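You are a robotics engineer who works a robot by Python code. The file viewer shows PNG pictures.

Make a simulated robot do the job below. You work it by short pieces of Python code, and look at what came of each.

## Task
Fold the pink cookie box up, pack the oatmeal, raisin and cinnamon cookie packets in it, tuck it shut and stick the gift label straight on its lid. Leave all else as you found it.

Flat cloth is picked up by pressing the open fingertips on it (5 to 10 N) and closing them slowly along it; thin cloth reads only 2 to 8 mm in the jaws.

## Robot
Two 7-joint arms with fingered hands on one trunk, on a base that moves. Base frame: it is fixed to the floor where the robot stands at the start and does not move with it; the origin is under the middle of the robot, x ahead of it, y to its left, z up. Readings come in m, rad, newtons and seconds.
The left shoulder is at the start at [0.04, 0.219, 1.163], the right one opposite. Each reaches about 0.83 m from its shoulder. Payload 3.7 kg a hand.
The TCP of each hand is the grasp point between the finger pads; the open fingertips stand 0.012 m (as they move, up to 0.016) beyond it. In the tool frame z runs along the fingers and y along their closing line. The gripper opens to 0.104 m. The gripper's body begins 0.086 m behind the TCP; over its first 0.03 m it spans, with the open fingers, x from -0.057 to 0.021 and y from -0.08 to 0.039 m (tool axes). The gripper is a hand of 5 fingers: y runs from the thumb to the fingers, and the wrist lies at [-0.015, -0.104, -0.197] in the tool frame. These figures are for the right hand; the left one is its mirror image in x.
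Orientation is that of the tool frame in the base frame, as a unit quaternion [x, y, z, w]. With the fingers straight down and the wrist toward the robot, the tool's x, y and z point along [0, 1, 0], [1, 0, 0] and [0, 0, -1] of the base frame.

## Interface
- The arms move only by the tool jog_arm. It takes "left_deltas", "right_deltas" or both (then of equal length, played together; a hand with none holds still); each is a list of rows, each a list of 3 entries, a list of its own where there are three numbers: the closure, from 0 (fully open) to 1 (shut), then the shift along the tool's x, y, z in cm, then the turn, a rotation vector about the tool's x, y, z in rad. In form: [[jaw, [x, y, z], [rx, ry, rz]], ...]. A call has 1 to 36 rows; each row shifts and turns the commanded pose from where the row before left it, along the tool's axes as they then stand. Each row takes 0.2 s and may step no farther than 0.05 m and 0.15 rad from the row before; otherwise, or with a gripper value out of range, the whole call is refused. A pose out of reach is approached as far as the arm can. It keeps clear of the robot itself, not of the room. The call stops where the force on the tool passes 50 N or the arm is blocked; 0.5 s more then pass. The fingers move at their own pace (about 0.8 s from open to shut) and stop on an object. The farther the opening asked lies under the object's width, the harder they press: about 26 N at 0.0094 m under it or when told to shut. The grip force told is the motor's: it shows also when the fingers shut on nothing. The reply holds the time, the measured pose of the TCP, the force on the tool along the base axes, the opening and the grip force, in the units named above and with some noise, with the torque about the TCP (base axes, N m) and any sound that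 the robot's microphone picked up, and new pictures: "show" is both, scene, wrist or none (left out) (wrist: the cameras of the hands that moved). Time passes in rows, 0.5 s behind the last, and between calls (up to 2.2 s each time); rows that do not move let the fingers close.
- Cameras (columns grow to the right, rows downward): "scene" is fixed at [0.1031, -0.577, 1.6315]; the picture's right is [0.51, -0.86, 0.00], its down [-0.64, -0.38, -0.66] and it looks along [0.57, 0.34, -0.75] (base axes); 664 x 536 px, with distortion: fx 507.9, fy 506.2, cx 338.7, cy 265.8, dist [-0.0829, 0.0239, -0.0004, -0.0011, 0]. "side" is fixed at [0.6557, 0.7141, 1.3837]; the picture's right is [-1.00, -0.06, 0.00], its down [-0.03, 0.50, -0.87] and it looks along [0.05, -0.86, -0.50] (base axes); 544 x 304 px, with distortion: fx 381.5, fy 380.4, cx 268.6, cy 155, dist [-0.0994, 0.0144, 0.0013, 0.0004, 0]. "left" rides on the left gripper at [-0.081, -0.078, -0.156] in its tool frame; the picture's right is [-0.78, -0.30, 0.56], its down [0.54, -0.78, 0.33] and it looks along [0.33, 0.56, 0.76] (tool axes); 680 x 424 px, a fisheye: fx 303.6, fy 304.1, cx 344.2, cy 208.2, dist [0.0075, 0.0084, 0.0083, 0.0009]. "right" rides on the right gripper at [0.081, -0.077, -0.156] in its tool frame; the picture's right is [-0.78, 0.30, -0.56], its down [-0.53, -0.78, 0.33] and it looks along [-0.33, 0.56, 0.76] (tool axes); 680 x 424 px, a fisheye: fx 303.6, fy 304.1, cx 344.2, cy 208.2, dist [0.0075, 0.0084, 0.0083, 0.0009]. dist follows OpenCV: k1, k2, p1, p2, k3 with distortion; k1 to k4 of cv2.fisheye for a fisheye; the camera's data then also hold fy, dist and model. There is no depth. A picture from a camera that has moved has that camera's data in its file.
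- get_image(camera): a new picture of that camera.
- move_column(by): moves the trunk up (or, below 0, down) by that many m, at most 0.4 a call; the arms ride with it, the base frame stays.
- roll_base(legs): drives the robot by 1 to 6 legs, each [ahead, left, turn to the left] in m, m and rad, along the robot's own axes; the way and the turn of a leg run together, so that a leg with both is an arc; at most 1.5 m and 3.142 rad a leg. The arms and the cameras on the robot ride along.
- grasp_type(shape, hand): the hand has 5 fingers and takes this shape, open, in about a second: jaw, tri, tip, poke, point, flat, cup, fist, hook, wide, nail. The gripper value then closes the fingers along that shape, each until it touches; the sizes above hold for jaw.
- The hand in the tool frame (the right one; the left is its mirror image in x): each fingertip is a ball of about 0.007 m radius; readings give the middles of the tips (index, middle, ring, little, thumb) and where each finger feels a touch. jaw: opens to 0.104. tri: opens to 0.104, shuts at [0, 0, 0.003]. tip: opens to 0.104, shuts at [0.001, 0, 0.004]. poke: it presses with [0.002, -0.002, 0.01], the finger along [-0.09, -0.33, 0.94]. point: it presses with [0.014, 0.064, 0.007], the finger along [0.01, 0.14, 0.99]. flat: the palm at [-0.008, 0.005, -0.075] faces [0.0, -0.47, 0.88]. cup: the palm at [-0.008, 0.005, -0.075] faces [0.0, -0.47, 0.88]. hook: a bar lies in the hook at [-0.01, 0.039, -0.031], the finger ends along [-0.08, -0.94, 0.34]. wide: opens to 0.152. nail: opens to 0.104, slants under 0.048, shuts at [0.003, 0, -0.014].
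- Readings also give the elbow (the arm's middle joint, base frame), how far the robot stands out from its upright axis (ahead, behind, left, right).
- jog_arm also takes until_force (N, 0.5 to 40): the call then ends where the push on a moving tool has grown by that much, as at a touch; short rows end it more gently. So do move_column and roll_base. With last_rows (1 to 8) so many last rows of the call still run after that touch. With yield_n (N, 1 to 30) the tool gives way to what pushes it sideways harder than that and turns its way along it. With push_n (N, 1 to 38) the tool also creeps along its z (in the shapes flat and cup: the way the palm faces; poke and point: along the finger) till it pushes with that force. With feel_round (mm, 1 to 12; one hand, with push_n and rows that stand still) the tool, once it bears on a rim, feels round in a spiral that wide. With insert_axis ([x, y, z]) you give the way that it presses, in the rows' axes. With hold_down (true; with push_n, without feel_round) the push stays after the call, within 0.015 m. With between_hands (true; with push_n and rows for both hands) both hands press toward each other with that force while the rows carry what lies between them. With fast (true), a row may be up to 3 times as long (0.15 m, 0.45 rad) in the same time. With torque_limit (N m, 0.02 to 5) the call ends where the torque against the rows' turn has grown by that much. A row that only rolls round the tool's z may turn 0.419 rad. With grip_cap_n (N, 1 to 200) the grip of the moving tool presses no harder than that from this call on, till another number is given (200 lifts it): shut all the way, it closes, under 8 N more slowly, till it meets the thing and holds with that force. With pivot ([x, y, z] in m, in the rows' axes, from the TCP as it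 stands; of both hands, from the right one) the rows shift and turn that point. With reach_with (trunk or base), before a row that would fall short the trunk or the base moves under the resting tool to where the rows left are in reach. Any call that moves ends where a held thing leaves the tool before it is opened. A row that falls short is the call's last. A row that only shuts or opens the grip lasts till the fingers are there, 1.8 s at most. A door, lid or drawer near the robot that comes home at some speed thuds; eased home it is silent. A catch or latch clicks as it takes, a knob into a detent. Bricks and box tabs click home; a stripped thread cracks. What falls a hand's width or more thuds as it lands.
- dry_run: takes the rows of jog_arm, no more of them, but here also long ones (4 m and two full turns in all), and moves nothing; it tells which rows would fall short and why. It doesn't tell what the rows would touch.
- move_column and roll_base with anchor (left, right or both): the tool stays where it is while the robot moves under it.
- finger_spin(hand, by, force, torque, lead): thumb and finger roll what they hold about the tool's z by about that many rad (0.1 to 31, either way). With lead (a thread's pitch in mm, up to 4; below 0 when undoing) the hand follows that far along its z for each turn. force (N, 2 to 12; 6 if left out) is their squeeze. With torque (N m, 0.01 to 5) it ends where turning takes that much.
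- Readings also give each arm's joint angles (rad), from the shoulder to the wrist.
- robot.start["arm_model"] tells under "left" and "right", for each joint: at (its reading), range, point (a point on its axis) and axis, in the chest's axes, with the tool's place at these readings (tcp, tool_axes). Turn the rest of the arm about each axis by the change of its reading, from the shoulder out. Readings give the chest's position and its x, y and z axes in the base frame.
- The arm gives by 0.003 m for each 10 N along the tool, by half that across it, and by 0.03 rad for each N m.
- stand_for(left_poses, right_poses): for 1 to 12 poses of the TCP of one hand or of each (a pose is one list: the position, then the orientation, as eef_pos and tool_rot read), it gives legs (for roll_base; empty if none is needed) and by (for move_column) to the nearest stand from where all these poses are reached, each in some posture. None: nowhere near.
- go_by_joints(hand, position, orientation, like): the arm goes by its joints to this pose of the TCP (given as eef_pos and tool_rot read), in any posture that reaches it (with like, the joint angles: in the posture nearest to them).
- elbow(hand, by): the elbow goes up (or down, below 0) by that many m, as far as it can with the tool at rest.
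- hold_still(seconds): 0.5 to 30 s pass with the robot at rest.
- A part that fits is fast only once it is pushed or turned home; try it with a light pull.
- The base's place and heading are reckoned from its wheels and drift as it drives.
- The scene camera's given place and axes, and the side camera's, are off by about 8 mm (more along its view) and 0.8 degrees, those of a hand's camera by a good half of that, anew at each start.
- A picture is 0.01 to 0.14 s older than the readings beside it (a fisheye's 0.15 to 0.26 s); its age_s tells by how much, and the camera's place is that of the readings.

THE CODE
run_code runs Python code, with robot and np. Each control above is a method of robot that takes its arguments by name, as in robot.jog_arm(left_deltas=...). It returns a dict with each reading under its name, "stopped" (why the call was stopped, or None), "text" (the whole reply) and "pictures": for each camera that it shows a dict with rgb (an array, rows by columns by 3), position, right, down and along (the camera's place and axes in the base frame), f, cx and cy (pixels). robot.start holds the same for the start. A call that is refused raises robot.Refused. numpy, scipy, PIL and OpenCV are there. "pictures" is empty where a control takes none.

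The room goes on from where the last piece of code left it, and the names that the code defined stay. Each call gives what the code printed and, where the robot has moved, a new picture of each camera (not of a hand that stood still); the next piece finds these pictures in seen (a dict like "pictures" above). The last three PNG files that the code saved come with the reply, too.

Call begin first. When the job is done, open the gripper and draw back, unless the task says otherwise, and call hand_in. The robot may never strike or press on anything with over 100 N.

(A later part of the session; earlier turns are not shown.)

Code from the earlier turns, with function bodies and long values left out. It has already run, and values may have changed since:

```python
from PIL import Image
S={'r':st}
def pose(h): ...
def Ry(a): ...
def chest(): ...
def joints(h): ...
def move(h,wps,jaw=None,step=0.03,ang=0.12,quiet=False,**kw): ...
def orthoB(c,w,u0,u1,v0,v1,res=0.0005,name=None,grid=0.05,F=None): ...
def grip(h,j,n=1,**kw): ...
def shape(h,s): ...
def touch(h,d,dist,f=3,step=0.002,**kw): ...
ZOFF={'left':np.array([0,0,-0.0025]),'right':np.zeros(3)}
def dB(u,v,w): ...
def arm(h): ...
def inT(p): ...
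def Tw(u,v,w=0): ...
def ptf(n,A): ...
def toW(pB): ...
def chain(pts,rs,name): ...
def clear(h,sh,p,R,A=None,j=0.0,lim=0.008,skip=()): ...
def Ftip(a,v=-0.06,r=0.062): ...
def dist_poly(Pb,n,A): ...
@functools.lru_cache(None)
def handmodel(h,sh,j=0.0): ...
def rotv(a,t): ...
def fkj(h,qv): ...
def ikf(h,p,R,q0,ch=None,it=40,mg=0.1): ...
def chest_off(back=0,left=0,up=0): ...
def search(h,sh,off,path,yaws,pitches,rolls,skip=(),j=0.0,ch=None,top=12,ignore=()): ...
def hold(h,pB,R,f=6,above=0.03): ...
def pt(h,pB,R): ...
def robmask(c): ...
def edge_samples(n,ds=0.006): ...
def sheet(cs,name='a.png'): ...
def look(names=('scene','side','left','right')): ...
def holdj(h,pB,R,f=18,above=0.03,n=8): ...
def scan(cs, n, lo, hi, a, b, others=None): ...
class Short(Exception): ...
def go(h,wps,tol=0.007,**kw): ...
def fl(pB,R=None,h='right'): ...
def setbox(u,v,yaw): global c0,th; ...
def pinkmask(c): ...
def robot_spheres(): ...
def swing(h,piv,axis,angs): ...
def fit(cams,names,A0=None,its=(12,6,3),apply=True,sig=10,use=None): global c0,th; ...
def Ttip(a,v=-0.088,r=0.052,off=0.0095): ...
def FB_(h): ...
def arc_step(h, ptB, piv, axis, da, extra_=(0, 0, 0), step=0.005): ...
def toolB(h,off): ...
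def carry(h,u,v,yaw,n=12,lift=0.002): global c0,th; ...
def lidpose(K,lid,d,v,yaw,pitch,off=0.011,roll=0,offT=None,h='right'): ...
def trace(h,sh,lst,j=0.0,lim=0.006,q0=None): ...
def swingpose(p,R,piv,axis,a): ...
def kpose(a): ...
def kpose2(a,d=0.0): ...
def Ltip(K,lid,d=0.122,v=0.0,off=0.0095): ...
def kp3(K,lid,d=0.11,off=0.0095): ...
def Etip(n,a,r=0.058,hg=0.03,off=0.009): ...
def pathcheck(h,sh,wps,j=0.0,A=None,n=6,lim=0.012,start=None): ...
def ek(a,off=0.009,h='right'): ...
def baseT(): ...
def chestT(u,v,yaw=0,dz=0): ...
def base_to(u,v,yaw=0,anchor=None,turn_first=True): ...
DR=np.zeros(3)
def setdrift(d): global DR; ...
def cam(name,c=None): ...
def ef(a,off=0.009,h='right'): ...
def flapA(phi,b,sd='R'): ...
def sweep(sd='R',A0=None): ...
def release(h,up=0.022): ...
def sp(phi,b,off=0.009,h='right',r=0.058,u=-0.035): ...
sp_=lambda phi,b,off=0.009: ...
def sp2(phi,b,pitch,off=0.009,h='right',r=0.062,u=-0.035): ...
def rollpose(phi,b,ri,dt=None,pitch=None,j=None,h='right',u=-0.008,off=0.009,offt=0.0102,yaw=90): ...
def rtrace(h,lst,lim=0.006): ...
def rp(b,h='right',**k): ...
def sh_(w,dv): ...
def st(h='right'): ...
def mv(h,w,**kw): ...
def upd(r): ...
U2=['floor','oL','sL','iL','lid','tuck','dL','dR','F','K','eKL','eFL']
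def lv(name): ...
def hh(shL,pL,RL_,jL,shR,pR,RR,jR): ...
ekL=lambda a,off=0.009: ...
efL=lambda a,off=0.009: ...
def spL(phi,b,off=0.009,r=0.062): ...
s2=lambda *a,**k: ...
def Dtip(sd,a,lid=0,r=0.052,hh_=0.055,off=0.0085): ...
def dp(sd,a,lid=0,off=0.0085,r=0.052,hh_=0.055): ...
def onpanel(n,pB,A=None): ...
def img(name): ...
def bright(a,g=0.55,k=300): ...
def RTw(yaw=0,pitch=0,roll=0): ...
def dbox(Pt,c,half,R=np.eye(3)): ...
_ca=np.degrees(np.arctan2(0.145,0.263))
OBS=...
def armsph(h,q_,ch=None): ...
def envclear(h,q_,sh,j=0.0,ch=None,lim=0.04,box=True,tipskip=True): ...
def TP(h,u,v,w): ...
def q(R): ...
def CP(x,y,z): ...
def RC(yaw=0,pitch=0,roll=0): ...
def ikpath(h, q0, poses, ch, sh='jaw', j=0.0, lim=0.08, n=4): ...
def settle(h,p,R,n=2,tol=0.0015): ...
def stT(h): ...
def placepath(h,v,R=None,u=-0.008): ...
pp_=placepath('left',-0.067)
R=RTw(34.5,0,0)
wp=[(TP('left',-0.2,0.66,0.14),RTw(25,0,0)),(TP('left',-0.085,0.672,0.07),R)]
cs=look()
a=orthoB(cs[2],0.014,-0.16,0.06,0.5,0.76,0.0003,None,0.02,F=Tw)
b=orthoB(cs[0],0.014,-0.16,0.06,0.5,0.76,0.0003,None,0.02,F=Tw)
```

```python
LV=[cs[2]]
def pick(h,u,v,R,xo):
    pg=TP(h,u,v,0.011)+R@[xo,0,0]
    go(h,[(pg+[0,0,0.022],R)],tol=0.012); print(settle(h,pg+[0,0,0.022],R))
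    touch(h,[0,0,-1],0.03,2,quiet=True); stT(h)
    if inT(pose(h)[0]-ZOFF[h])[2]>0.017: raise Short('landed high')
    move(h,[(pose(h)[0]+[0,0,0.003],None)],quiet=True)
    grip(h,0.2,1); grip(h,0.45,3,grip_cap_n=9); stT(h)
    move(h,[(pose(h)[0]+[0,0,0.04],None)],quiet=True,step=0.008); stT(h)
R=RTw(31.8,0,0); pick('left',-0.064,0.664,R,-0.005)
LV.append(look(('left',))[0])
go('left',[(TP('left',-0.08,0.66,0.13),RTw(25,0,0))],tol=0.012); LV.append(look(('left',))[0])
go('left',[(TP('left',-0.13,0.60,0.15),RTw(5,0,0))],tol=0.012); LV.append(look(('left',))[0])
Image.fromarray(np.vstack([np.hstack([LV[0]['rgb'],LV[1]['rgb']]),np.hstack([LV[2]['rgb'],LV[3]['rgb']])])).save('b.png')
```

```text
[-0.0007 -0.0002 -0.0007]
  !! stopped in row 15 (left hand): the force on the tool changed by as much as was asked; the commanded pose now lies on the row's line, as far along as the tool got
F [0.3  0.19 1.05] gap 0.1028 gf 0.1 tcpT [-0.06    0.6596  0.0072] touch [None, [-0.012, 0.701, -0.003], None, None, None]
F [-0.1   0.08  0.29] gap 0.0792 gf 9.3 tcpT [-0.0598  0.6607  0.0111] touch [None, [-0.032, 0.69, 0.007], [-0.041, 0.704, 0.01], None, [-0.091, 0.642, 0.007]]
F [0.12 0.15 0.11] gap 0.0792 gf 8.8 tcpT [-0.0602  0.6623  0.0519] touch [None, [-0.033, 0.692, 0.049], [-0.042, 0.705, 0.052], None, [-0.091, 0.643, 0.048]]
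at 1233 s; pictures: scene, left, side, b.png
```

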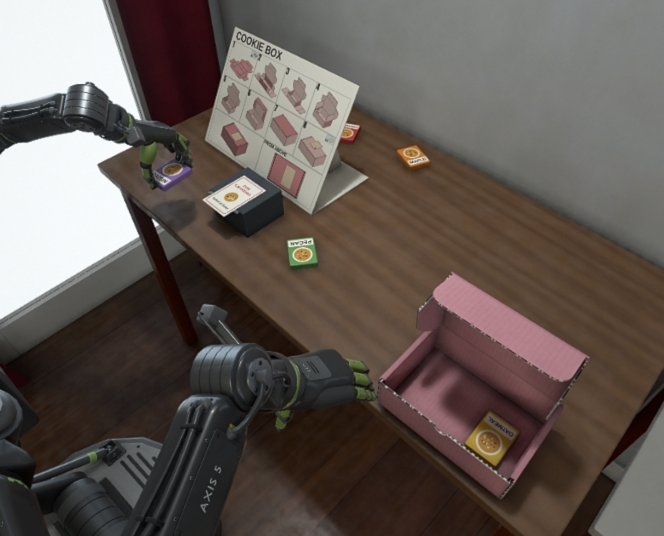

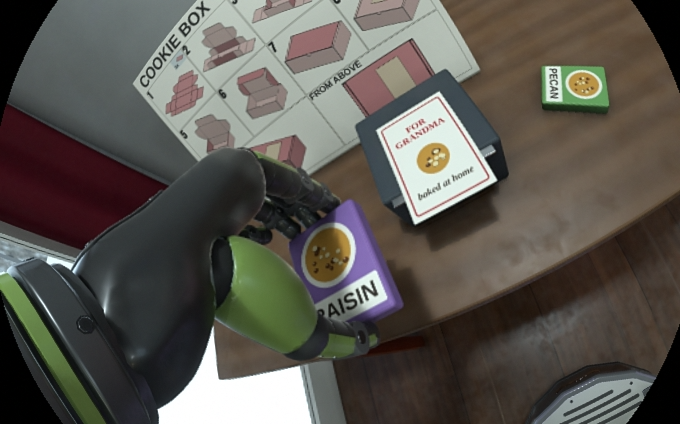

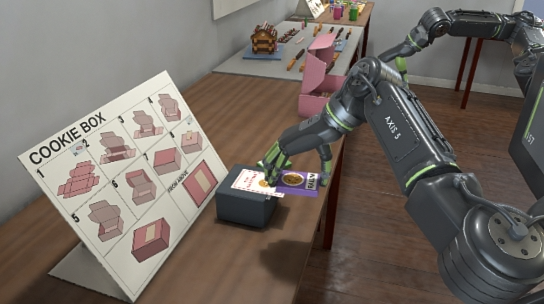

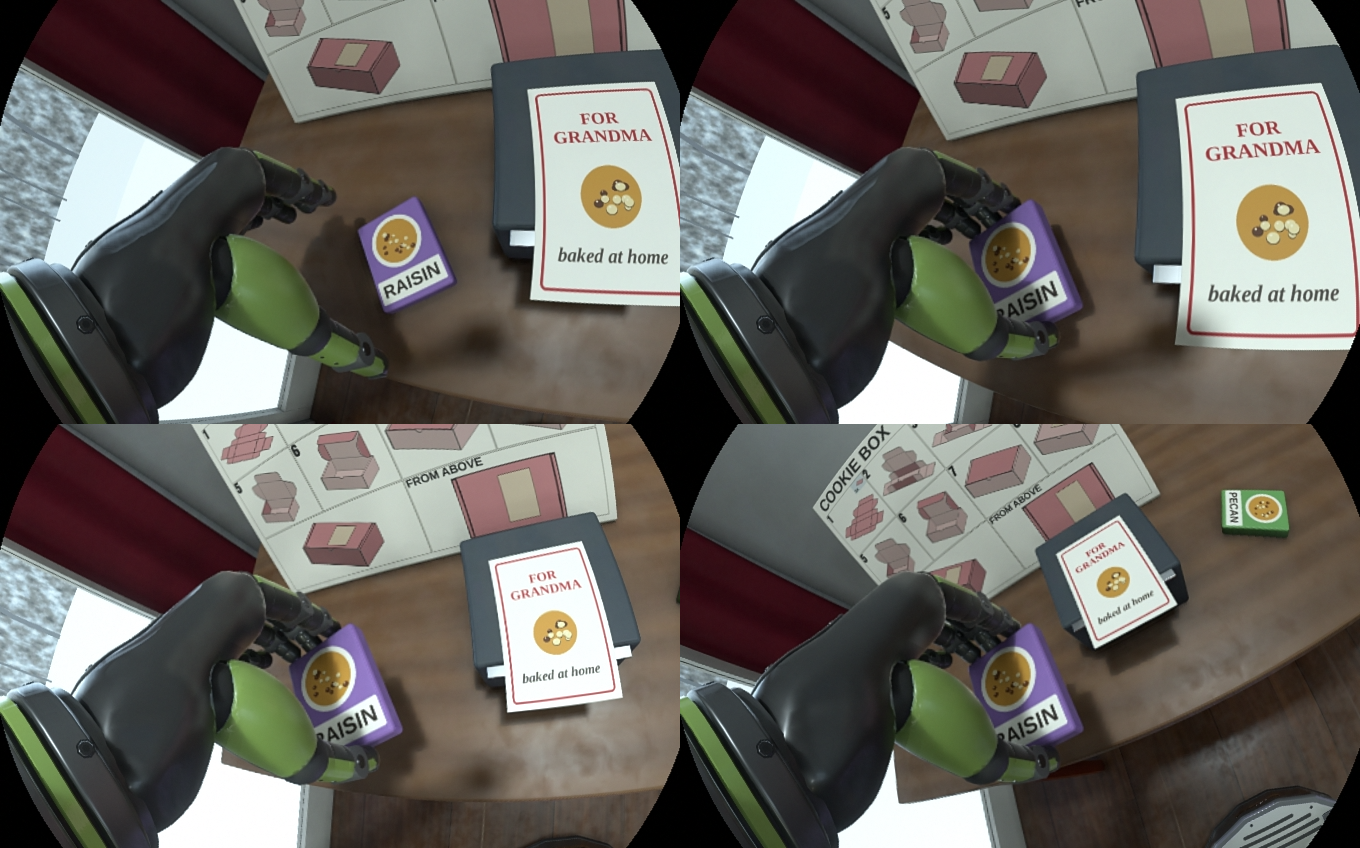

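```python
grip('left',0.7,3,grip_cap_n=11); stT('left')
go('left',[(CP(0.44,0.16,-0.125),RC(2,0,0))],tol=0.012)
base_to(-0.79,0.43,-4,turn_first=False)
base_to(-0.79,-0.22,-4)
base_to(-0.69,-0.22,-4)
pp_=placepath('left',-0.003)
for o in ikpath('left',joints('left'),pp_,chest(),j=0.3,lim=0.025): print('  ',o)
go('left',pp_[:1],tol=0.012); stT('left')
cs=look(); fit(cs[2:3],['u','v'],apply=False,use=U2,its=(20,12,6,3)); sheet(cs)
```

```text
F [-0.33  0.01 -0.04] gap 0.0751 gf 11.2 tcpT [-0.1303  0.6011  0.1488] touch [[-0.091, 0.599, 0.147], [-0.092, 0.616, 0.145], [-0.094, 0.631, 0.149], None, [-0.166, 0.597, 0.145]]
   > left_touch: [[-0.0059, 0.0391, 0.003], [0.0115, 0.0389, 0.0044], [0.0261, 0.0399, -0.0003], -, [0.0005, -0.0359, 0.0038]]
base [-0.784  0.432 -4.054] None
   > left_touch: [[-0.0053, 0.038, 0.0031], [0.0107, 0.0389, 0.004], [0.0273, 0.0398, -0.0001], -, [-0.0001, -0.0356, 0.0033]]
base [-0.798 -0.204 -4.112] None
   > left_touch: [[-0.0058, 0.0385, 0.004], [0.0109, 0.0394, 0.0036], [0.0277, 0.0387, -0.0003], -, [0.0005, -0.0358, 0.0029]]
base [-0.69  -0.217 -4.112] None
   (0.0003, array([ 1.39,  0.78, -1.22,  2.24,  0.95, -1.76,  1.4 ]), {})
   (0.0001, array([ 1.41,  0.63, -1.26,  1.62,  0.89, -1.46,  1.03]), {'F': ('t2', 23), 'tuck': ('palm0', 23)})
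   (0.0002, array([ 1.32,  0.62, -1.3 ,  1.59,  0.81, -1.36,  1.06]), {'F': ('t1', 18)})
   (0.0001, array([ 1.28,  0.62, -1.32,  1.57,  0.77, -1.32,  1.07]), {'F': ('t1', 17)})
F [-0.33 -0.08  0.06] gap 0.0748 gf 11.1 tcpT [-0.2472 -0.0978  0.1153] touch [[-0.209, -0.102, 0.113], [-0.209, -0.086, 0.111], [-0.209, -0.068, 0.115], None, [-0.282, -0.1, 0.113]]
fit u=0.4(0.5) v=2.0(0.6) n 101 med 0.17
at 1245 s; pictures: scene, right, left, side, a.png
```

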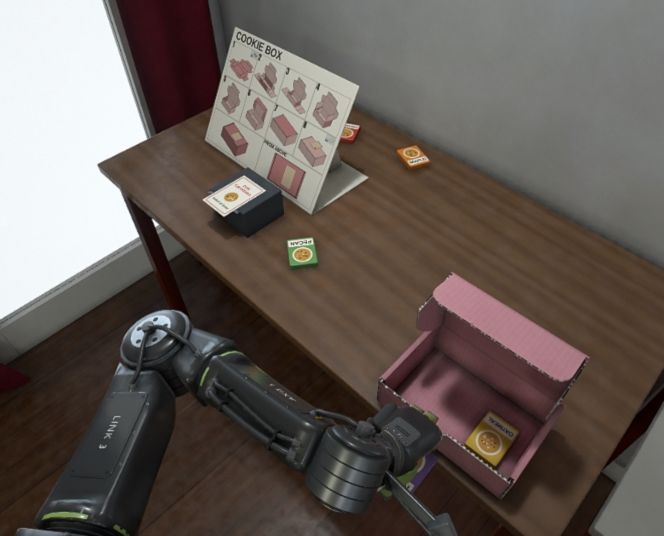

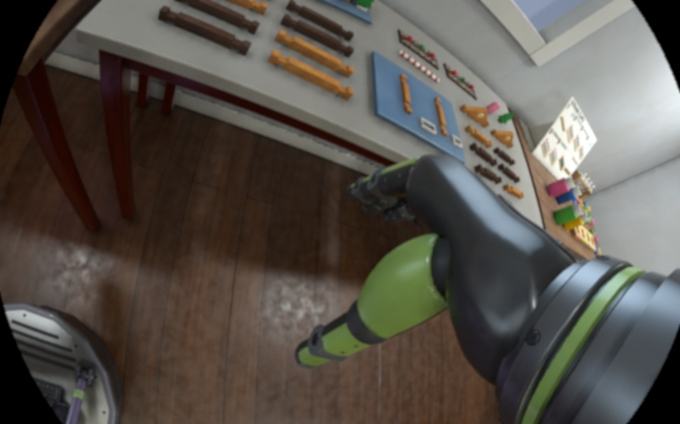

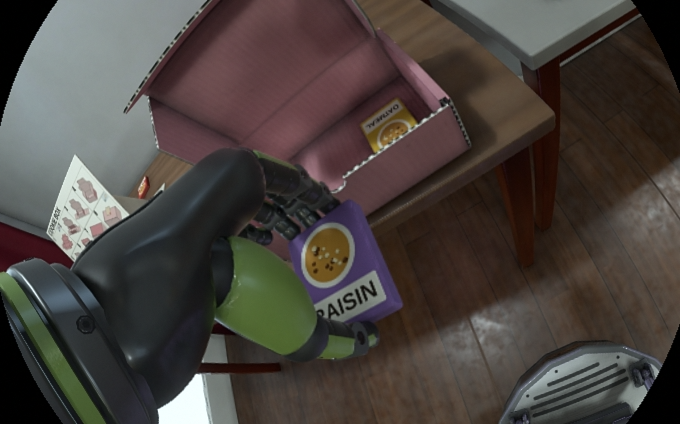

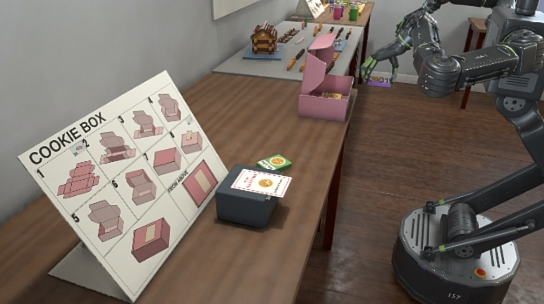

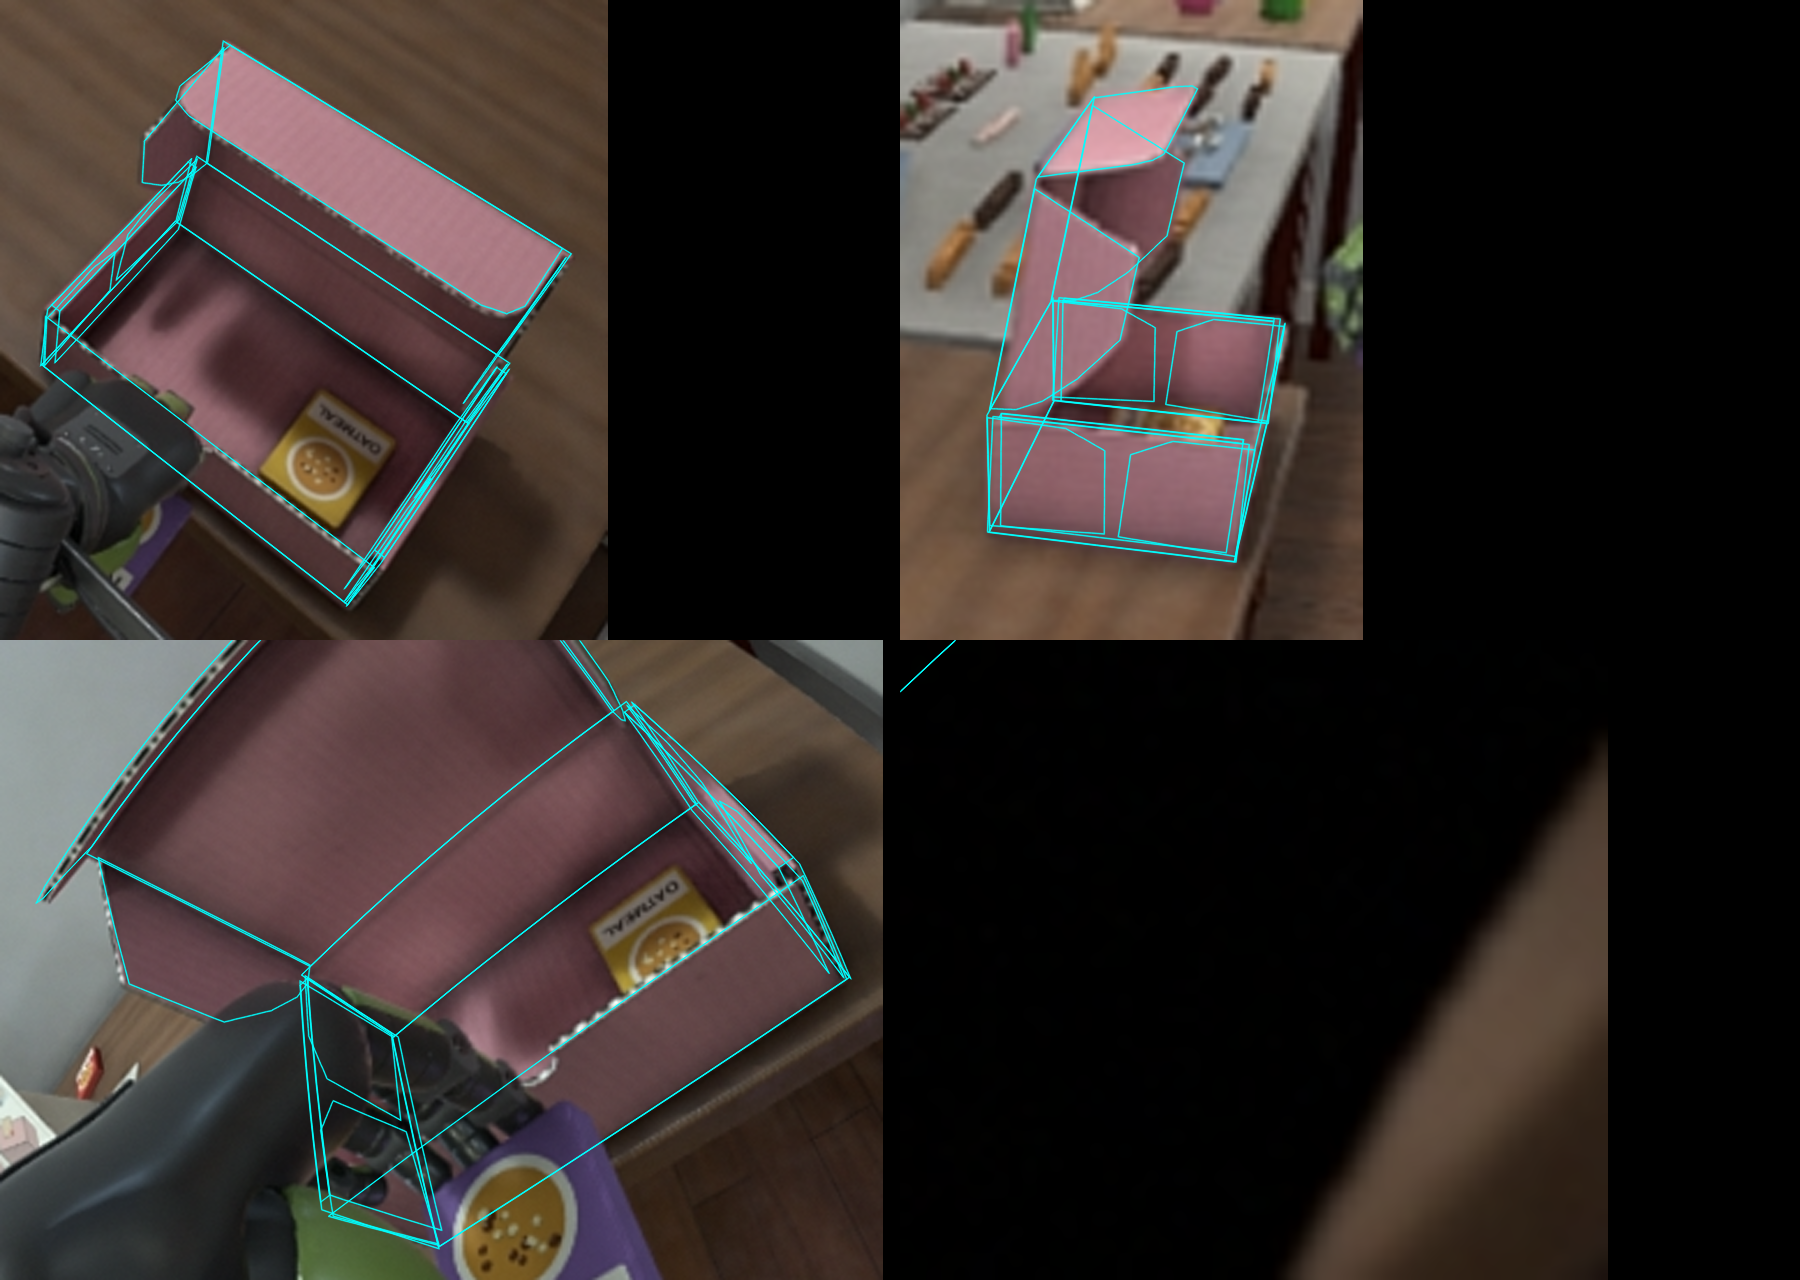

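```python
setdrift(DR+dB(0.0004,0.002,0))
def place(h,pp_):
    go(h,pp_[1:],tol=0.01,step=0.02); print(settle(h,*pp_[-1])); st(h)
    touch(h,[0,0,-1],0.016,1.5,quiet=True); st(h)
    move(h,[(pose(h)[0]+[0,0,0.0015],None)],quiet=True)
    grip(h,0.26,1); grip(h,0.17,2); st(h)
    go(h,[pp_[2],pp_[1],pp_[0]],tol=0.012,step=0.02)
pp_=placepath('left',-0.004); place('left',pp_)
cs=look(); fit(cs[:2],['u','v','yaw','lid'],use=U2)
orthoB(cs[0],0.016,-0.1,0.1,-0.14,0.14,0.0003,'b.png',0.02)
```

```text
[-0.0003 -0.0005 -0.0003]
F [-0.  -0.1 -0. ] gap 0.0765 gf 10.9 tcp [-0.0084 -0.0047  0.022 ] touch [[0.03, -0.011, 0.023], [0.031, 0.007, 0.018], [0.03, 0.023, 0.022], None, [-0.045, -0.005, 0.019]]
  !! stopped in row 7 (left hand): the force on the tool changed by as much as was asked; the commanded pose now lies on the row's line, as far along as the tool got
F [ 0.1 -0.3  0.7] gap 0.076 gf 11.0 tcp [-0.0085 -0.0044  0.0137] touch [[0.03, -0.01, 0.013], [0.031, 0.006, 0.009], [0.03, 0.023, 0.014], None, [-0.045, -0.004, 0.011]]
F [0.2 0.1 0.2] gap 0.0859 gf 0.2 tcp [-0.0091 -0.0048  0.0146] touch []
fit u=-0.8(0.2) v=0.1(0.2) yaw=-0.0(0.1) lid=11.8(0.1) n 699 med 0.46
box in table frame [-0.078  -0.0914  0.    ] 1.95
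at 1259 s; pictures: scene, left, side, b.png
```

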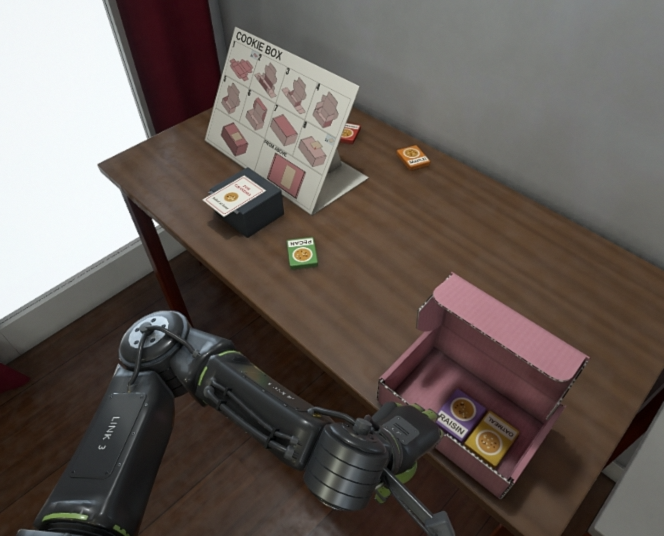

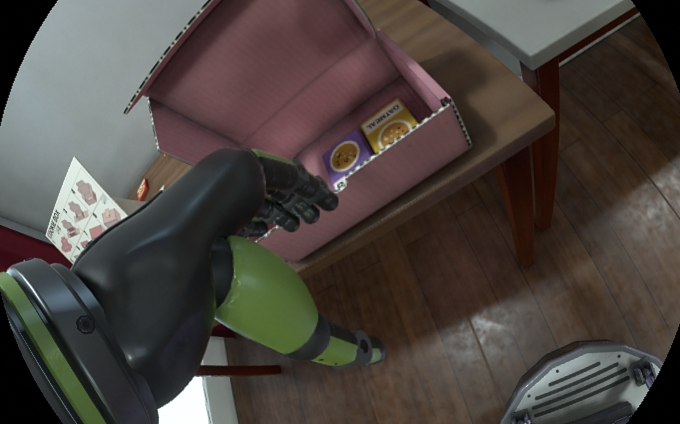

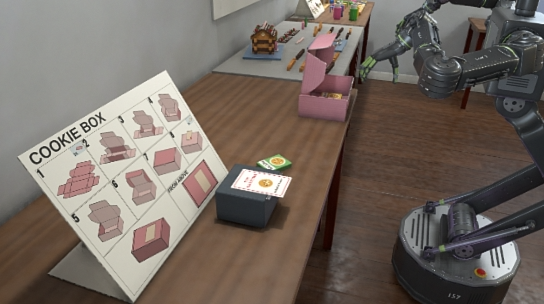

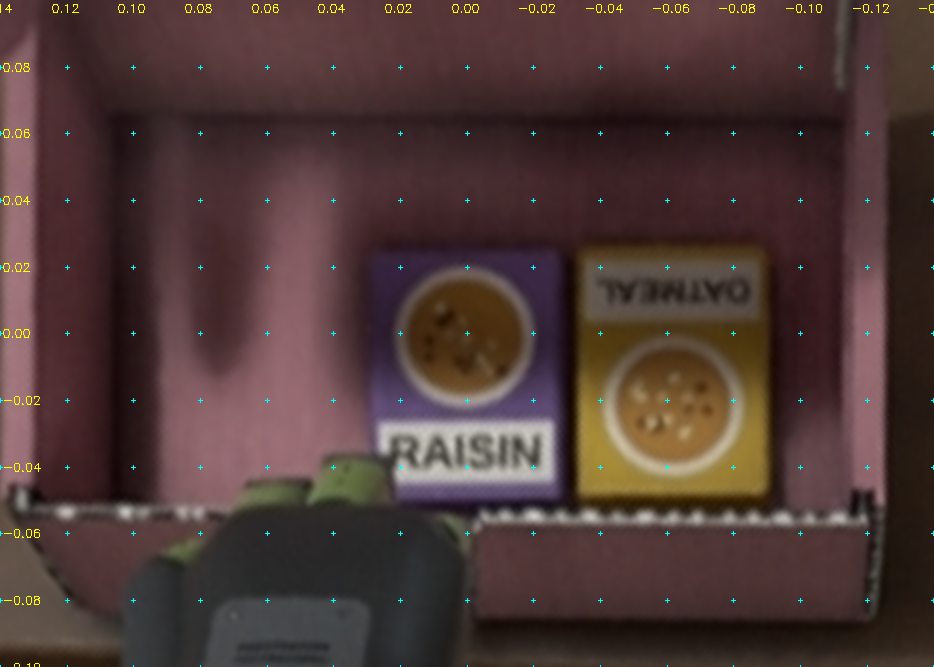

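```python
OBS['foot']=(np.array([0.182,0.63,0.001]),np.array([0.102,0.215,0.003]),np.eye(3))
OBS['card']=(np.array([0.158,0.635,0.131]),np.array([0.004,0.215,0.152]),Ry(_ca))
OBS.pop('gus',None)
OBS['gus1']=(np.array([0.21,0.63,0.03]),np.array([0.065,0.125,0.03]),np.eye(3))
OBS['gus2']=(np.array([0.195,0.63,0.09]),np.array([0.055,0.125,0.04]),np.eye(3))
OBS['gus3']=(np.array([0.19,0.63,0.16]),np.array([0.03,0.125,0.04]),np.eye(3))
res=[]
for dz in (-0.04,0.0,0.05):
 for bu in (-0.36,-0.33):
  for bv in (0.26,0.33,0.40):
   for by in (50,62,75):
    ch=chestT(bu,bv,by,dz)
    for sh,(y,pi,ro) in (('tip',(28,0,25)),('tip',(28,0,35)),('tri',(33,0,15)),('jaw',(100,5,-8)),('jaw',(108,0,-12)),('jaw',(50,5,0))):
        R=RTw(y,pi,ro); q_,e=ikf('right',TP('right',0.368,0.598,0.011),R,[1.1,1.0,-0.75,1.2,1.3,-1.1,0.2],ch)
        if e<0.002 and q_[3]>0.45:
            c=envclear('right',q_,sh,0.0,ch,lim=0.09); c.pop('table',None); c.pop('foot',None)
            arm_=min([v[1] for v in c.values() if v[0] in('fore','elbow','up','wr')]+[90])
            res.append((arm_,dz,bu,bv,by,sh,(y,pi,ro),c,q_.round(2)))
res.sort(key=lambda a:-a[0]); seen_={}
for x in res:
    k=x[6]; seen_[k]=seen_.get(k,0)+1
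    if seen_[k]<=3: print(x)
```

```text
(65, -0.04, -0.33, 0.26, 62, 'tip', (28, 0, 35), {'card': ('fore', 65), 'wall': ('palm0', 46), 'maple': ('palm0', 68), 'gus1': ('t2', 33), 'gus2': ('cam', 63), 'gus3': ('cam', 63)}, array([ 0.9 ,  1.03, -0.69,  1.2 ,  1.23, -0.84,  0.77]))
(62, -0.04, -0.33, 0.33, 62, 'tip', (28, 0, 35), {'card': ('fore', 62), 'wall': ('palm0', 46), 'maple': ('palm0', 68), 'gus1': ('t2', 33), 'gus2': ('cam', 63), 'gus3': ('cam', 63)}, array([ 0.7 ,  1.26, -0.64,  1.38,  1.4 , -0.75,  0.76]))
(61, -0.04, -0.33, 0.26, 75, 'tip', (28, 0, 35), {'card': ('fore', 61), 'wall': ('palm0', 46), 'maple': ('palm0', 68), 'gus1': ('t2', 33), 'gus2': ('cam', 63), 'gus3': ('cam', 63)}, array([ 0.49,  1.51, -0.64,  1.38,  1.53, -0.55,  0.89]))
(54, -0.04, -0.33, 0.26, 75, 'jaw', (100, 5, -8), {'card': ('fore', 54), 'wall': ('wr', 54), 'maple': ('t2', 88), 'gus1': ('i0', 62), 'gus2': ('cam', 18), 'gus3': ('cam', 38)}, array([ 0.85,  1.28, -0.64,  1.06,  1.74, -1.06, -0.9 ]))
(49, -0.04, -0.33, 0.33, 62, 'jaw', (100, 5, -8), {'card': ('fore', 49), 'wall': ('wr', 53), 'maple': ('t2', 88), 'gus1': ('i0', 62), 'gus2': ('cam', 19), 'gus3': ('cam', 38)}, array([ 1.  ,  1.07, -0.7 ,  1.06,  1.64, -1.16, -0.93]))
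(48, 0.0, -0.33, 0.26, 75, 'jaw', (100, 5, -8), {'card': ('fore', 48), 'wall': ('wr', 53), 'maple': ('t2', 88), 'gus1': ('i0', 62), 'gus2': ('cam', 19), 'gus3': ('cam', 38)}, array([ 0.76,  1.25, -0.64,  1.03,  1.78, -0.99, -0.95]))
(44, -0.04, -0.33, 0.26, 75, 'jaw', (108, 0, -12), {'card': ('fore', 44), 'wall': ('wr', 55), 'maple': ('t2', 89), 'gus1': ('i0', 52), 'gus2': ('cam', 21), 'gus3': ('cam', 41)}, array([ 0.93,  1.24, -0.68,  1.03,  1.67, -1.16, -1.03]))
(42, -0.04, -0.33, 0.26, 62, 'tip', (28, 0, 25), {'card': ('fore', 42), 'wall': ('palm0', 50), 'maple': ('l2', 87), 'gus1': ('t2', 34), 'gus2': ('wr', 48), 'gus3': ('cam', 48)}, array([ 1.  ,  1.  , -0.77,  1.21,  1.07, -0.98,  0.82]))
(41, -0.04, -0.33, 0.33, 62, 'tip', (28, 0, 25), {'card': ('fore', 41), 'wall': ('palm0', 50), 'maple': ('l2', 87), 'gus1': ('t2', 34), 'gus2': ('wr', 48), 'gus3': ('cam', 48)}, array([ 0.83,  1.23, -0.72,  1.4 ,  1.2 , -0.91,  0.84]))
(40, -0.04, -0.33, 0.26, 75, 'tip', (28, 0, 25), {'card': ('fore', 40), 'wall': ('palm0', 50), 'maple': ('l2', 87), 'gus1': ('t2', 33), 'gus2': ('wr', 48), 'gus3': ('cam', 48)}, array([ 0.65,  1.45, -0.69,  1.4 ,  1.28, -0.78,  0.96]))
(39, -0.04, -0.33, 0.33, 62, 'jaw', (108, 0, -12), {'card': ('fore', 39), 'wall': ('wr', 55), 'maple': ('t2', 89), 'gus1': ('i0', 52), 'gus2': ('cam', 21), 'gus3': ('cam', 41)}, array([ 1.06,  1.04, -0.74,  1.03,  1.59, -1.24, -1.07]))
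(38, 0.0, -0.33, 0.26, 75, 'jaw', (108, 0, -12), {'card': ('fore', 38), 'wall': ('wr', 55), 'maple': ('t2', 89), 'gus1': ('i0', 52), 'gus2': ('cam', 21), 'gus3': ('cam', 41)}, array([ 0.84,  1.22, -0.68,  1.  ,  1.7 , -1.08, -1.08]))
(27, -0.04, -0.33, 0.26, 75, 'tri', (33, 0, 15), {'card': ('fore', 27), 'wall': ('m0', 47), 'gus1': ('t2', 36), 'gus2': ('cam', 44), 'gus3': ('cam', 34)}, array([ 0.79,  1.38, -0.74,  1.37,  1.18, -0.96,  0.82]))
(25, -0.04, -0.33, 0.26, 62, 'tri', (33, 0, 15), {'card': ('fore', 25), 'wall': ('m0', 47), 'gus1': ('t2', 36), 'gus2': ('cam', 44), 'gus3': ('cam', 34)}, array([ 1.09,  0.95, -0.84,  1.16,  1.01, -1.09,  0.69]))
(25, -0.04, -0.33, 0.33, 62, 'tri', (33, 0, 15), {'card': ('fore', 25), 'wall': ('m0', 47), 'gus1': ('t2', 36), 'gus2': ('cam', 44), 'gus3': ('cam', 34)}, array([ 0.93,  1.18, -0.78,  1.38,  1.11, -1.05,  0.72]))
(16, -0.04, -0.33, 0.26, 75, 'jaw', (50, 5, 0), {'card': ('fore', 16), 'wall': ('l1', 43), 'gus1': ('t1', 48), 'gus2': ('cam', 14), 'gus3': ('cam', -3)}, array([ 0.83,  1.38, -0.79,  1.42,  1.09, -0.95,  0.52]))
(14, -0.04, -0.33, 0.26, 62, 'jaw', (50, 5, 0), {'card': ('fore', 14), 'wall': ('l1', 43), 'gus1': ('t1', 48), 'gus2': ('cam', 14), 'gus3': ('cam', -3)}, array([ 1.11,  0.95, -0.89,  1.2 ,  0.96, -1.06,  0.38]))
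(14, -0.04, -0.33, 0.33, 62, 'jaw', (50, 5, 0), {'card': ('fore', 14), 'wall': ('l1', 43), 'gus1': ('t1', 48), 'gus2': ('cam', 14), 'gus3': ('cam', -3)}, array([ 0.96,  1.18, -0.83,  1.42,  1.05, -1.02,  0.42]))
at 1259 s; pictures: none, as the robot has not moved
```

```python
base_to(-0.82,-0.217,-4.1)
base_to(-0.82,0.25,-4.1)
print(S['r']['trunk travel left (down, up)'])
r=upd(robot.move_column(by=0.115)); print(S['r']['trunk travel left (down, up)'],inT(chest()[0]))
shape('right','tip'); print(S['r']['right_fingertips'])
grip('right',1.0); print(S['r']['right_fingertips']); grip('right',0.3); print(S['r']['right_fingertips']); grip('right',0.0)
BP=(-0.35,0.30,60)
RG=RTw(28,0,35)
chF=chestT(*BP); 
pH=TP('right',0.368,0.56,0.33)
pc=chF[1].T@(pH-chF[0]); Rc=chF[1].T@RG; print(pc)
cp,cR=chest()
wp=[(CP(0.50,-0.30,-0.08),RC(-15,0,10)),(cp+cR@pc,cR@Rc)]
for o in ikpath('right',joints('right'),wp,chest(),'tip',lim=0.12): print(o)
qq=o[1]
print(envclear('right',qq,'tip',0,chF,0.12))
for dz in (0,-0.04,-0.08,-0.12,-0.155):
    ch=chestT(*BP,dz); w=np.interp(dz,[-0.155,0],[0.10,0.33]); v=np.interp(dz,[-0.155,0],[0.58,0.56])
    qq,e=ikf('right',TP('right',0.368,v,w),RG,qq,ch); print(dz,round(e,4),qq.round(2),envclear('right',qq,'tip',0,ch,0.09))
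qq,e=ikf('right',TP('right',0.368,0.598,0.011),RG,qq,ch); print(round(e,4),qq.round(2),envclear('right',qq,'tip',0,ch,0.09))
```

```text
base [-0.818 -0.212 -4.341] None
base [-0.811  0.237 -4.398] None
[-0.353, 0.119]
[-0.468, 0.004] [-0.8142  0.2355  0.3848]
[[-0.0002, 0.0582, 0.0021], [-0.0091, -0.003, -0.042], [-0.0248, -0.0076, -0.05], [-0.0381, -0.0088, -0.0573], [0.0001, -0.059, 0.0014]]
[[0.0018, 0.0013, 0.0029], [-0.0095, -0.0036, -0.054], [-0.0244, -0.0072, -0.0615], [-0.0362, -0.0067, -0.0673], [-0.0042, -0.0038, 0.002]]
[[0.0003, 0.0438, 0.0038], [-0.0094, -0.0035, -0.0468], [-0.0244, -0.007, -0.0559], [-0.0378, -0.0075, -0.0618], [-0.0008, -0.0438, 0.0026]]
[ 0.5913 -0.492  -0.0536]
(0.0003, array([ 1.16,  1.02, -0.65,  1.93,  1.08, -1.68,  0.96]), {})
(0.0002, array([ 1.13,  1.08, -0.45,  1.22,  1.23, -1.3 ,  0.67]), {})
{'card': ('t2', 99), 'wall': ('palm0', 46)}
0 0.0 [ 1.13  1.08 -0.45  1.22  1.23 -1.3   0.67] {'wall': ('palm0', 46)}
-0.04 0.0 [ 1.08  1.07 -0.45  1.22  1.23 -1.25  0.67] {'card': ('t2', 74), 'wall': ('palm0', 46)}
-0.08 0.0 [ 1.03  1.07 -0.45  1.23  1.23 -1.2   0.67] {'card': ('fore', 60), 'wall': ('palm0', 46), 'gus3': ('t2', 89)}
-0.12 0.0 [ 0.99  1.06 -0.45  1.23  1.23 -1.16  0.67] {'card': ('fore', 33), 'wall': ('palm0', 46), 'gus2': ('t2', 61), 'gus3': ('t2', 88)}
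-0.155 0.0 [ 0.95  1.05 -0.45  1.22  1.23 -1.12  0.67] {'card': ('fore', 37), 'wall': ('palm0', 46), 'table': ('elbow', 89), 'gus1': ('t2', 49), 'gus2': ('t2', 58)}
0.0 [ 0.81  0.98 -0.47  1.15  1.21 -0.93  0.62] {'card': ('fore', 58), 'foot': ('t2', 25), 'wall': ('palm0', 46), 'maple': ('palm0', 68), 'table': ('l0', 17), 'gus1': ('t2', 33), 'gus2': ('cam', 63), 'gus3': ('cam', 63)}
at 1277 s; pictures: scene, right, left, side
```

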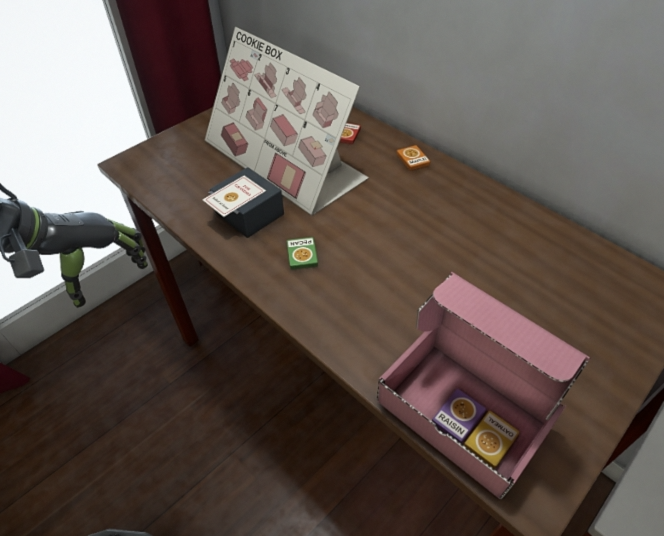

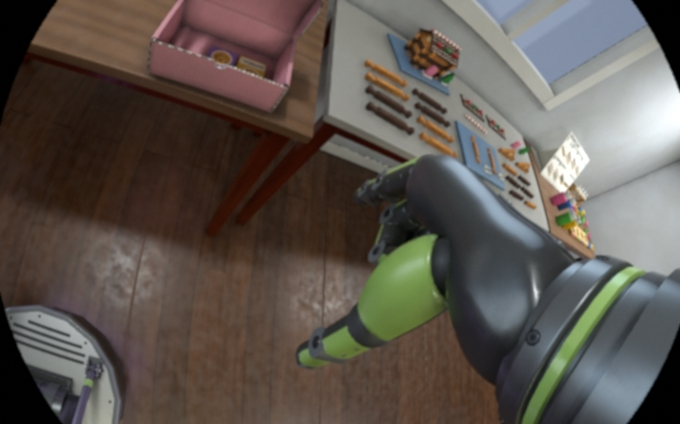

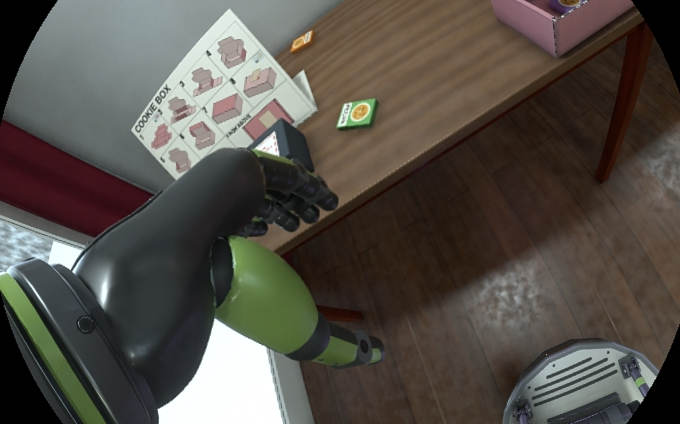

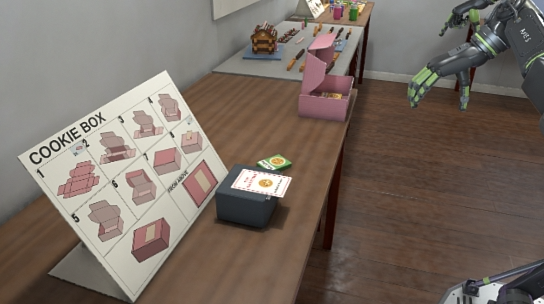

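```python
go('right',wp,tol=0.015); arm('right')
base_to(-0.81,0.26,60)
base_to(-0.42,0.29,60)
print(inT(pose('right')[0]-ZOFF['right']),envclear('right',joints('right'),'tip',0,None,0.15),envclear('left',joints('left'),'jaw',0,None,0.15))
cs=look()
orthoB(cs[3],0.014,0.15,0.52,0.25,0.8,0.0005,'b.png',0.05,F=Tw)
```

```text
right q [ 1.138  1.084 -0.464  1.227  1.241 -1.3    0.67 ] elbowB [-0.591 -0.16   0.337] wristB [-0.35  -0.234  0.487]
base [-0.816  0.259 61.377] None
base [-0.434  0.291 59.716] None
[0.2895 0.5511 0.329 ] {'card': ('t2', 58), 'wall': ('palm0', 126), 'gus3': ('t2', 124)} {}
at 1289 s; pictures: scene, right, left, side, b.png
```

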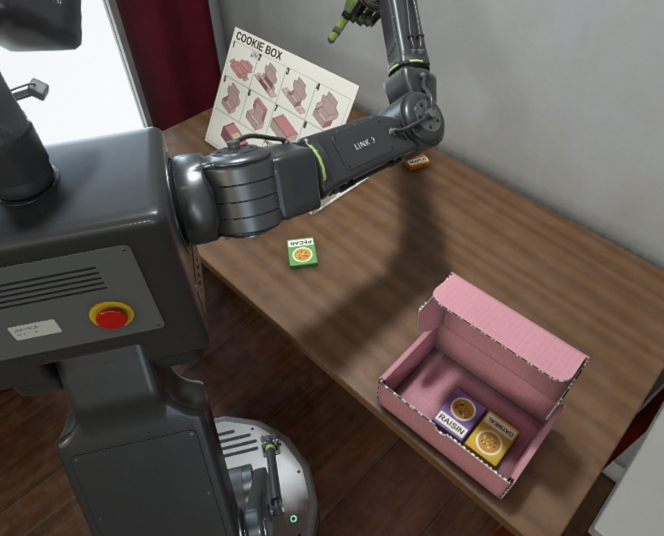

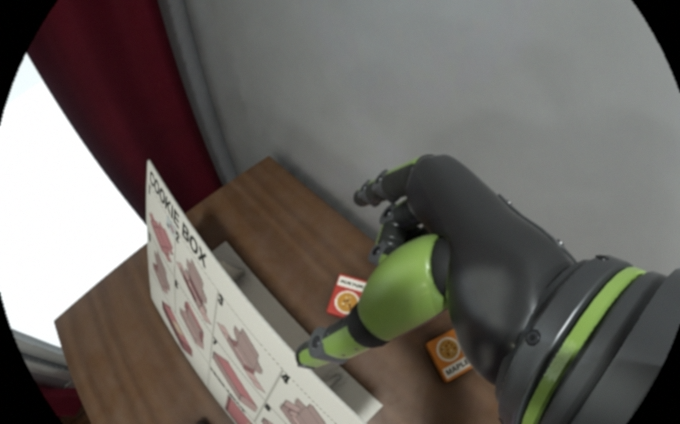

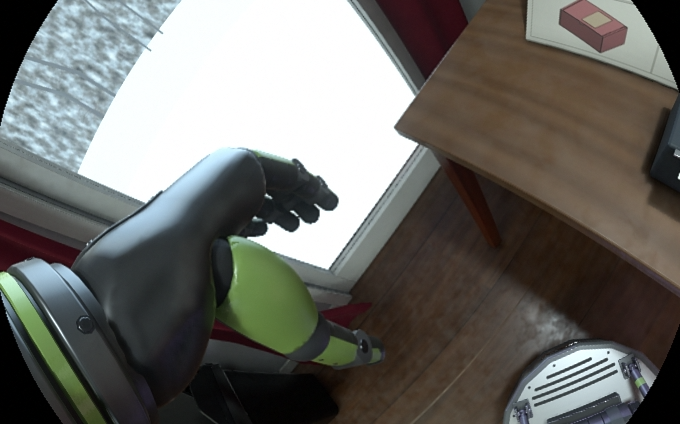

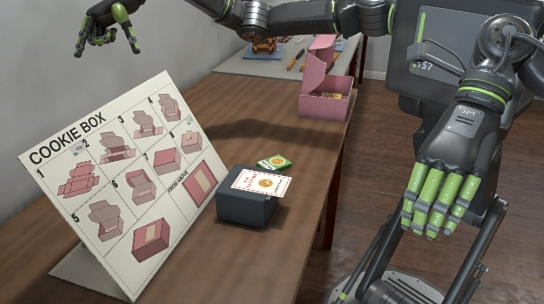

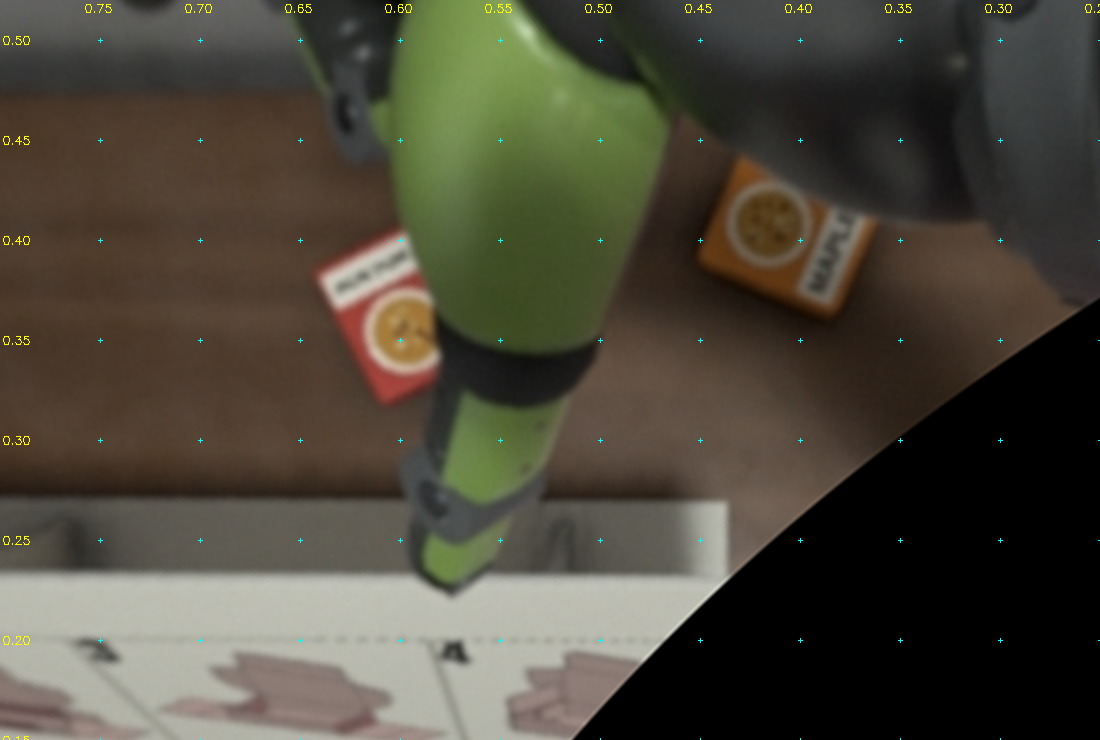

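```python
OBS['wall']=(np.array([0.973,0.3,0.5]),np.array([0.5,2,2]),np.eye(3))
OBS['card']=(np.array([0.158,0.645,0.131]),np.array([0.004,0.215,0.152]),Ry(_ca))
base_to(-0.358,0.29,60)
go('right',[(TP('right',0.362,0.545,0.33),RG)],tol=0.012)
print(envclear('right',joints('right'),'tip',0,None,0.12))
def colcheck(h,dz,sh,lim=0.09):
    cp,cR=chest()
    for s in (0.33,0.66,1): print(round(dz*s,3),envclear(h,joints(h),sh,0,(cp+[0,0,dz*s],cR),lim))
colcheck('right',-0.155,'tip'); colcheck('left',-0.155,'jaw')
```

```text
base [-0.358  0.288 59.716] None
{'card': ('t2', 91), 'wall': ('palm0', 49)}
-0.051 {'card': ('t2', 65), 'wall': ('palm0', 49)}
-0.102 {'card': ('t2', 71), 'wall': ('palm0', 49), 'gus3': ('t2', 83)}
-0.155 {'card': ('fore', 62), 'wall': ('palm0', 49), 'gus2': ('t2', 64), 'gus3': ('t2', 78)}
-0.051 {}
-0.102 {}
-0.155 {}
at 1291 s; pictures: scene, right, left, side
```

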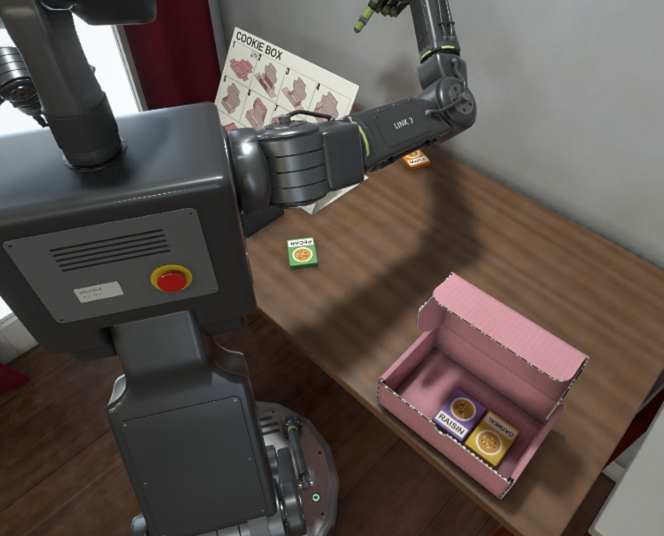

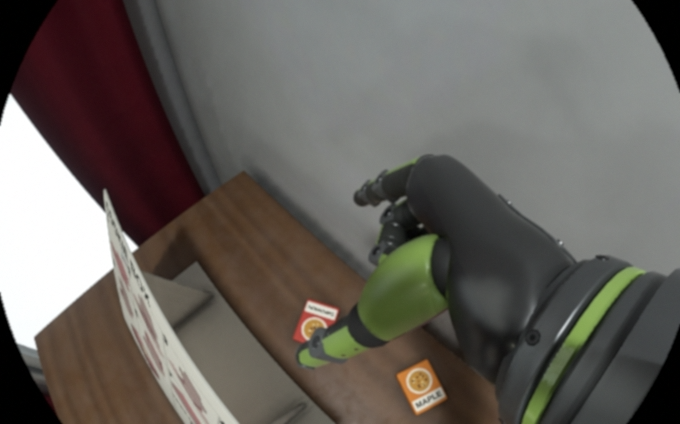

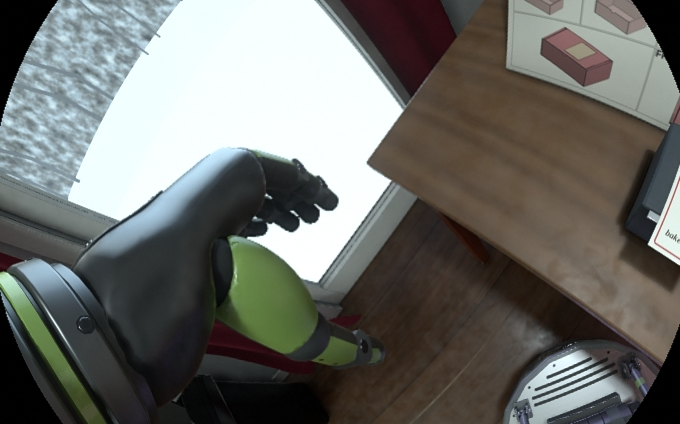

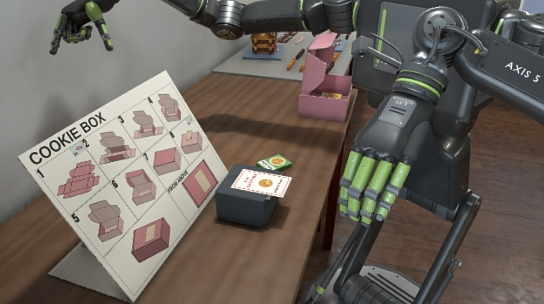

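```python
r=upd(robot.move_column(by=-0.145,until_force=3)); print(r['stopped'],inT(pose('right')[0]-ZOFF['right']))
wp=[(TP('right',0.362,0.55,0.10),RG),(TP('right',0.362,0.575,0.06),RG)]
for o in ikpath('right',joints('right'),wp,chest(),'tip',lim=0.07): print(o)
go('right',wp,tol=0.012,step=0.02); arm('right'); print(envclear('right',joints('right'),'tip',0,None,0.09))
cs=look()
im_=orthoB(cs[3],0.014,0.28,0.46,0.5,0.7,0.0002,None,0.02,F=Tw); Image.fromarray(im_).save('b.png')
```

```text
None [0.3584 0.5466 0.1854]
(0.0, array([ 0.88,  1.11, -0.45,  1.27,  1.28, -1.08,  0.67]), {'card': ('cam', 46), 'wall': ('palm0', 45), 'gus2': ('t2', 51), 'gus1': ('t2', 44)})
(0.0002, array([ 0.86,  1.03, -0.48,  1.21,  1.24, -1.  ,  0.65]), {'card': ('cam', 42), 'wall': ('palm0', 45), 'gus1': ('t2', 27), 'gus2': ('t2', 52), 'foot': ('t2', 53), 'table': ('l0', 66), 'gus3': ('cam', 68)})
right q [ 0.846  1.038 -0.452  1.225  1.237 -1.012  0.644] elbowB [0.241 0.276 0.142] wristB [0.427 0.491 0.216]
{'card': ('cam', 43), 'foot': ('t2', 56), 'wall': ('palm0', 45), 'maple': ('l1', 84), 'table': ('l0', 70), 'gus1': ('t2', 28), 'gus2': ('t2', 52), 'gus3': ('cam', 69)}
at 1304 s; pictures: scene, right, left, side, b.png
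```

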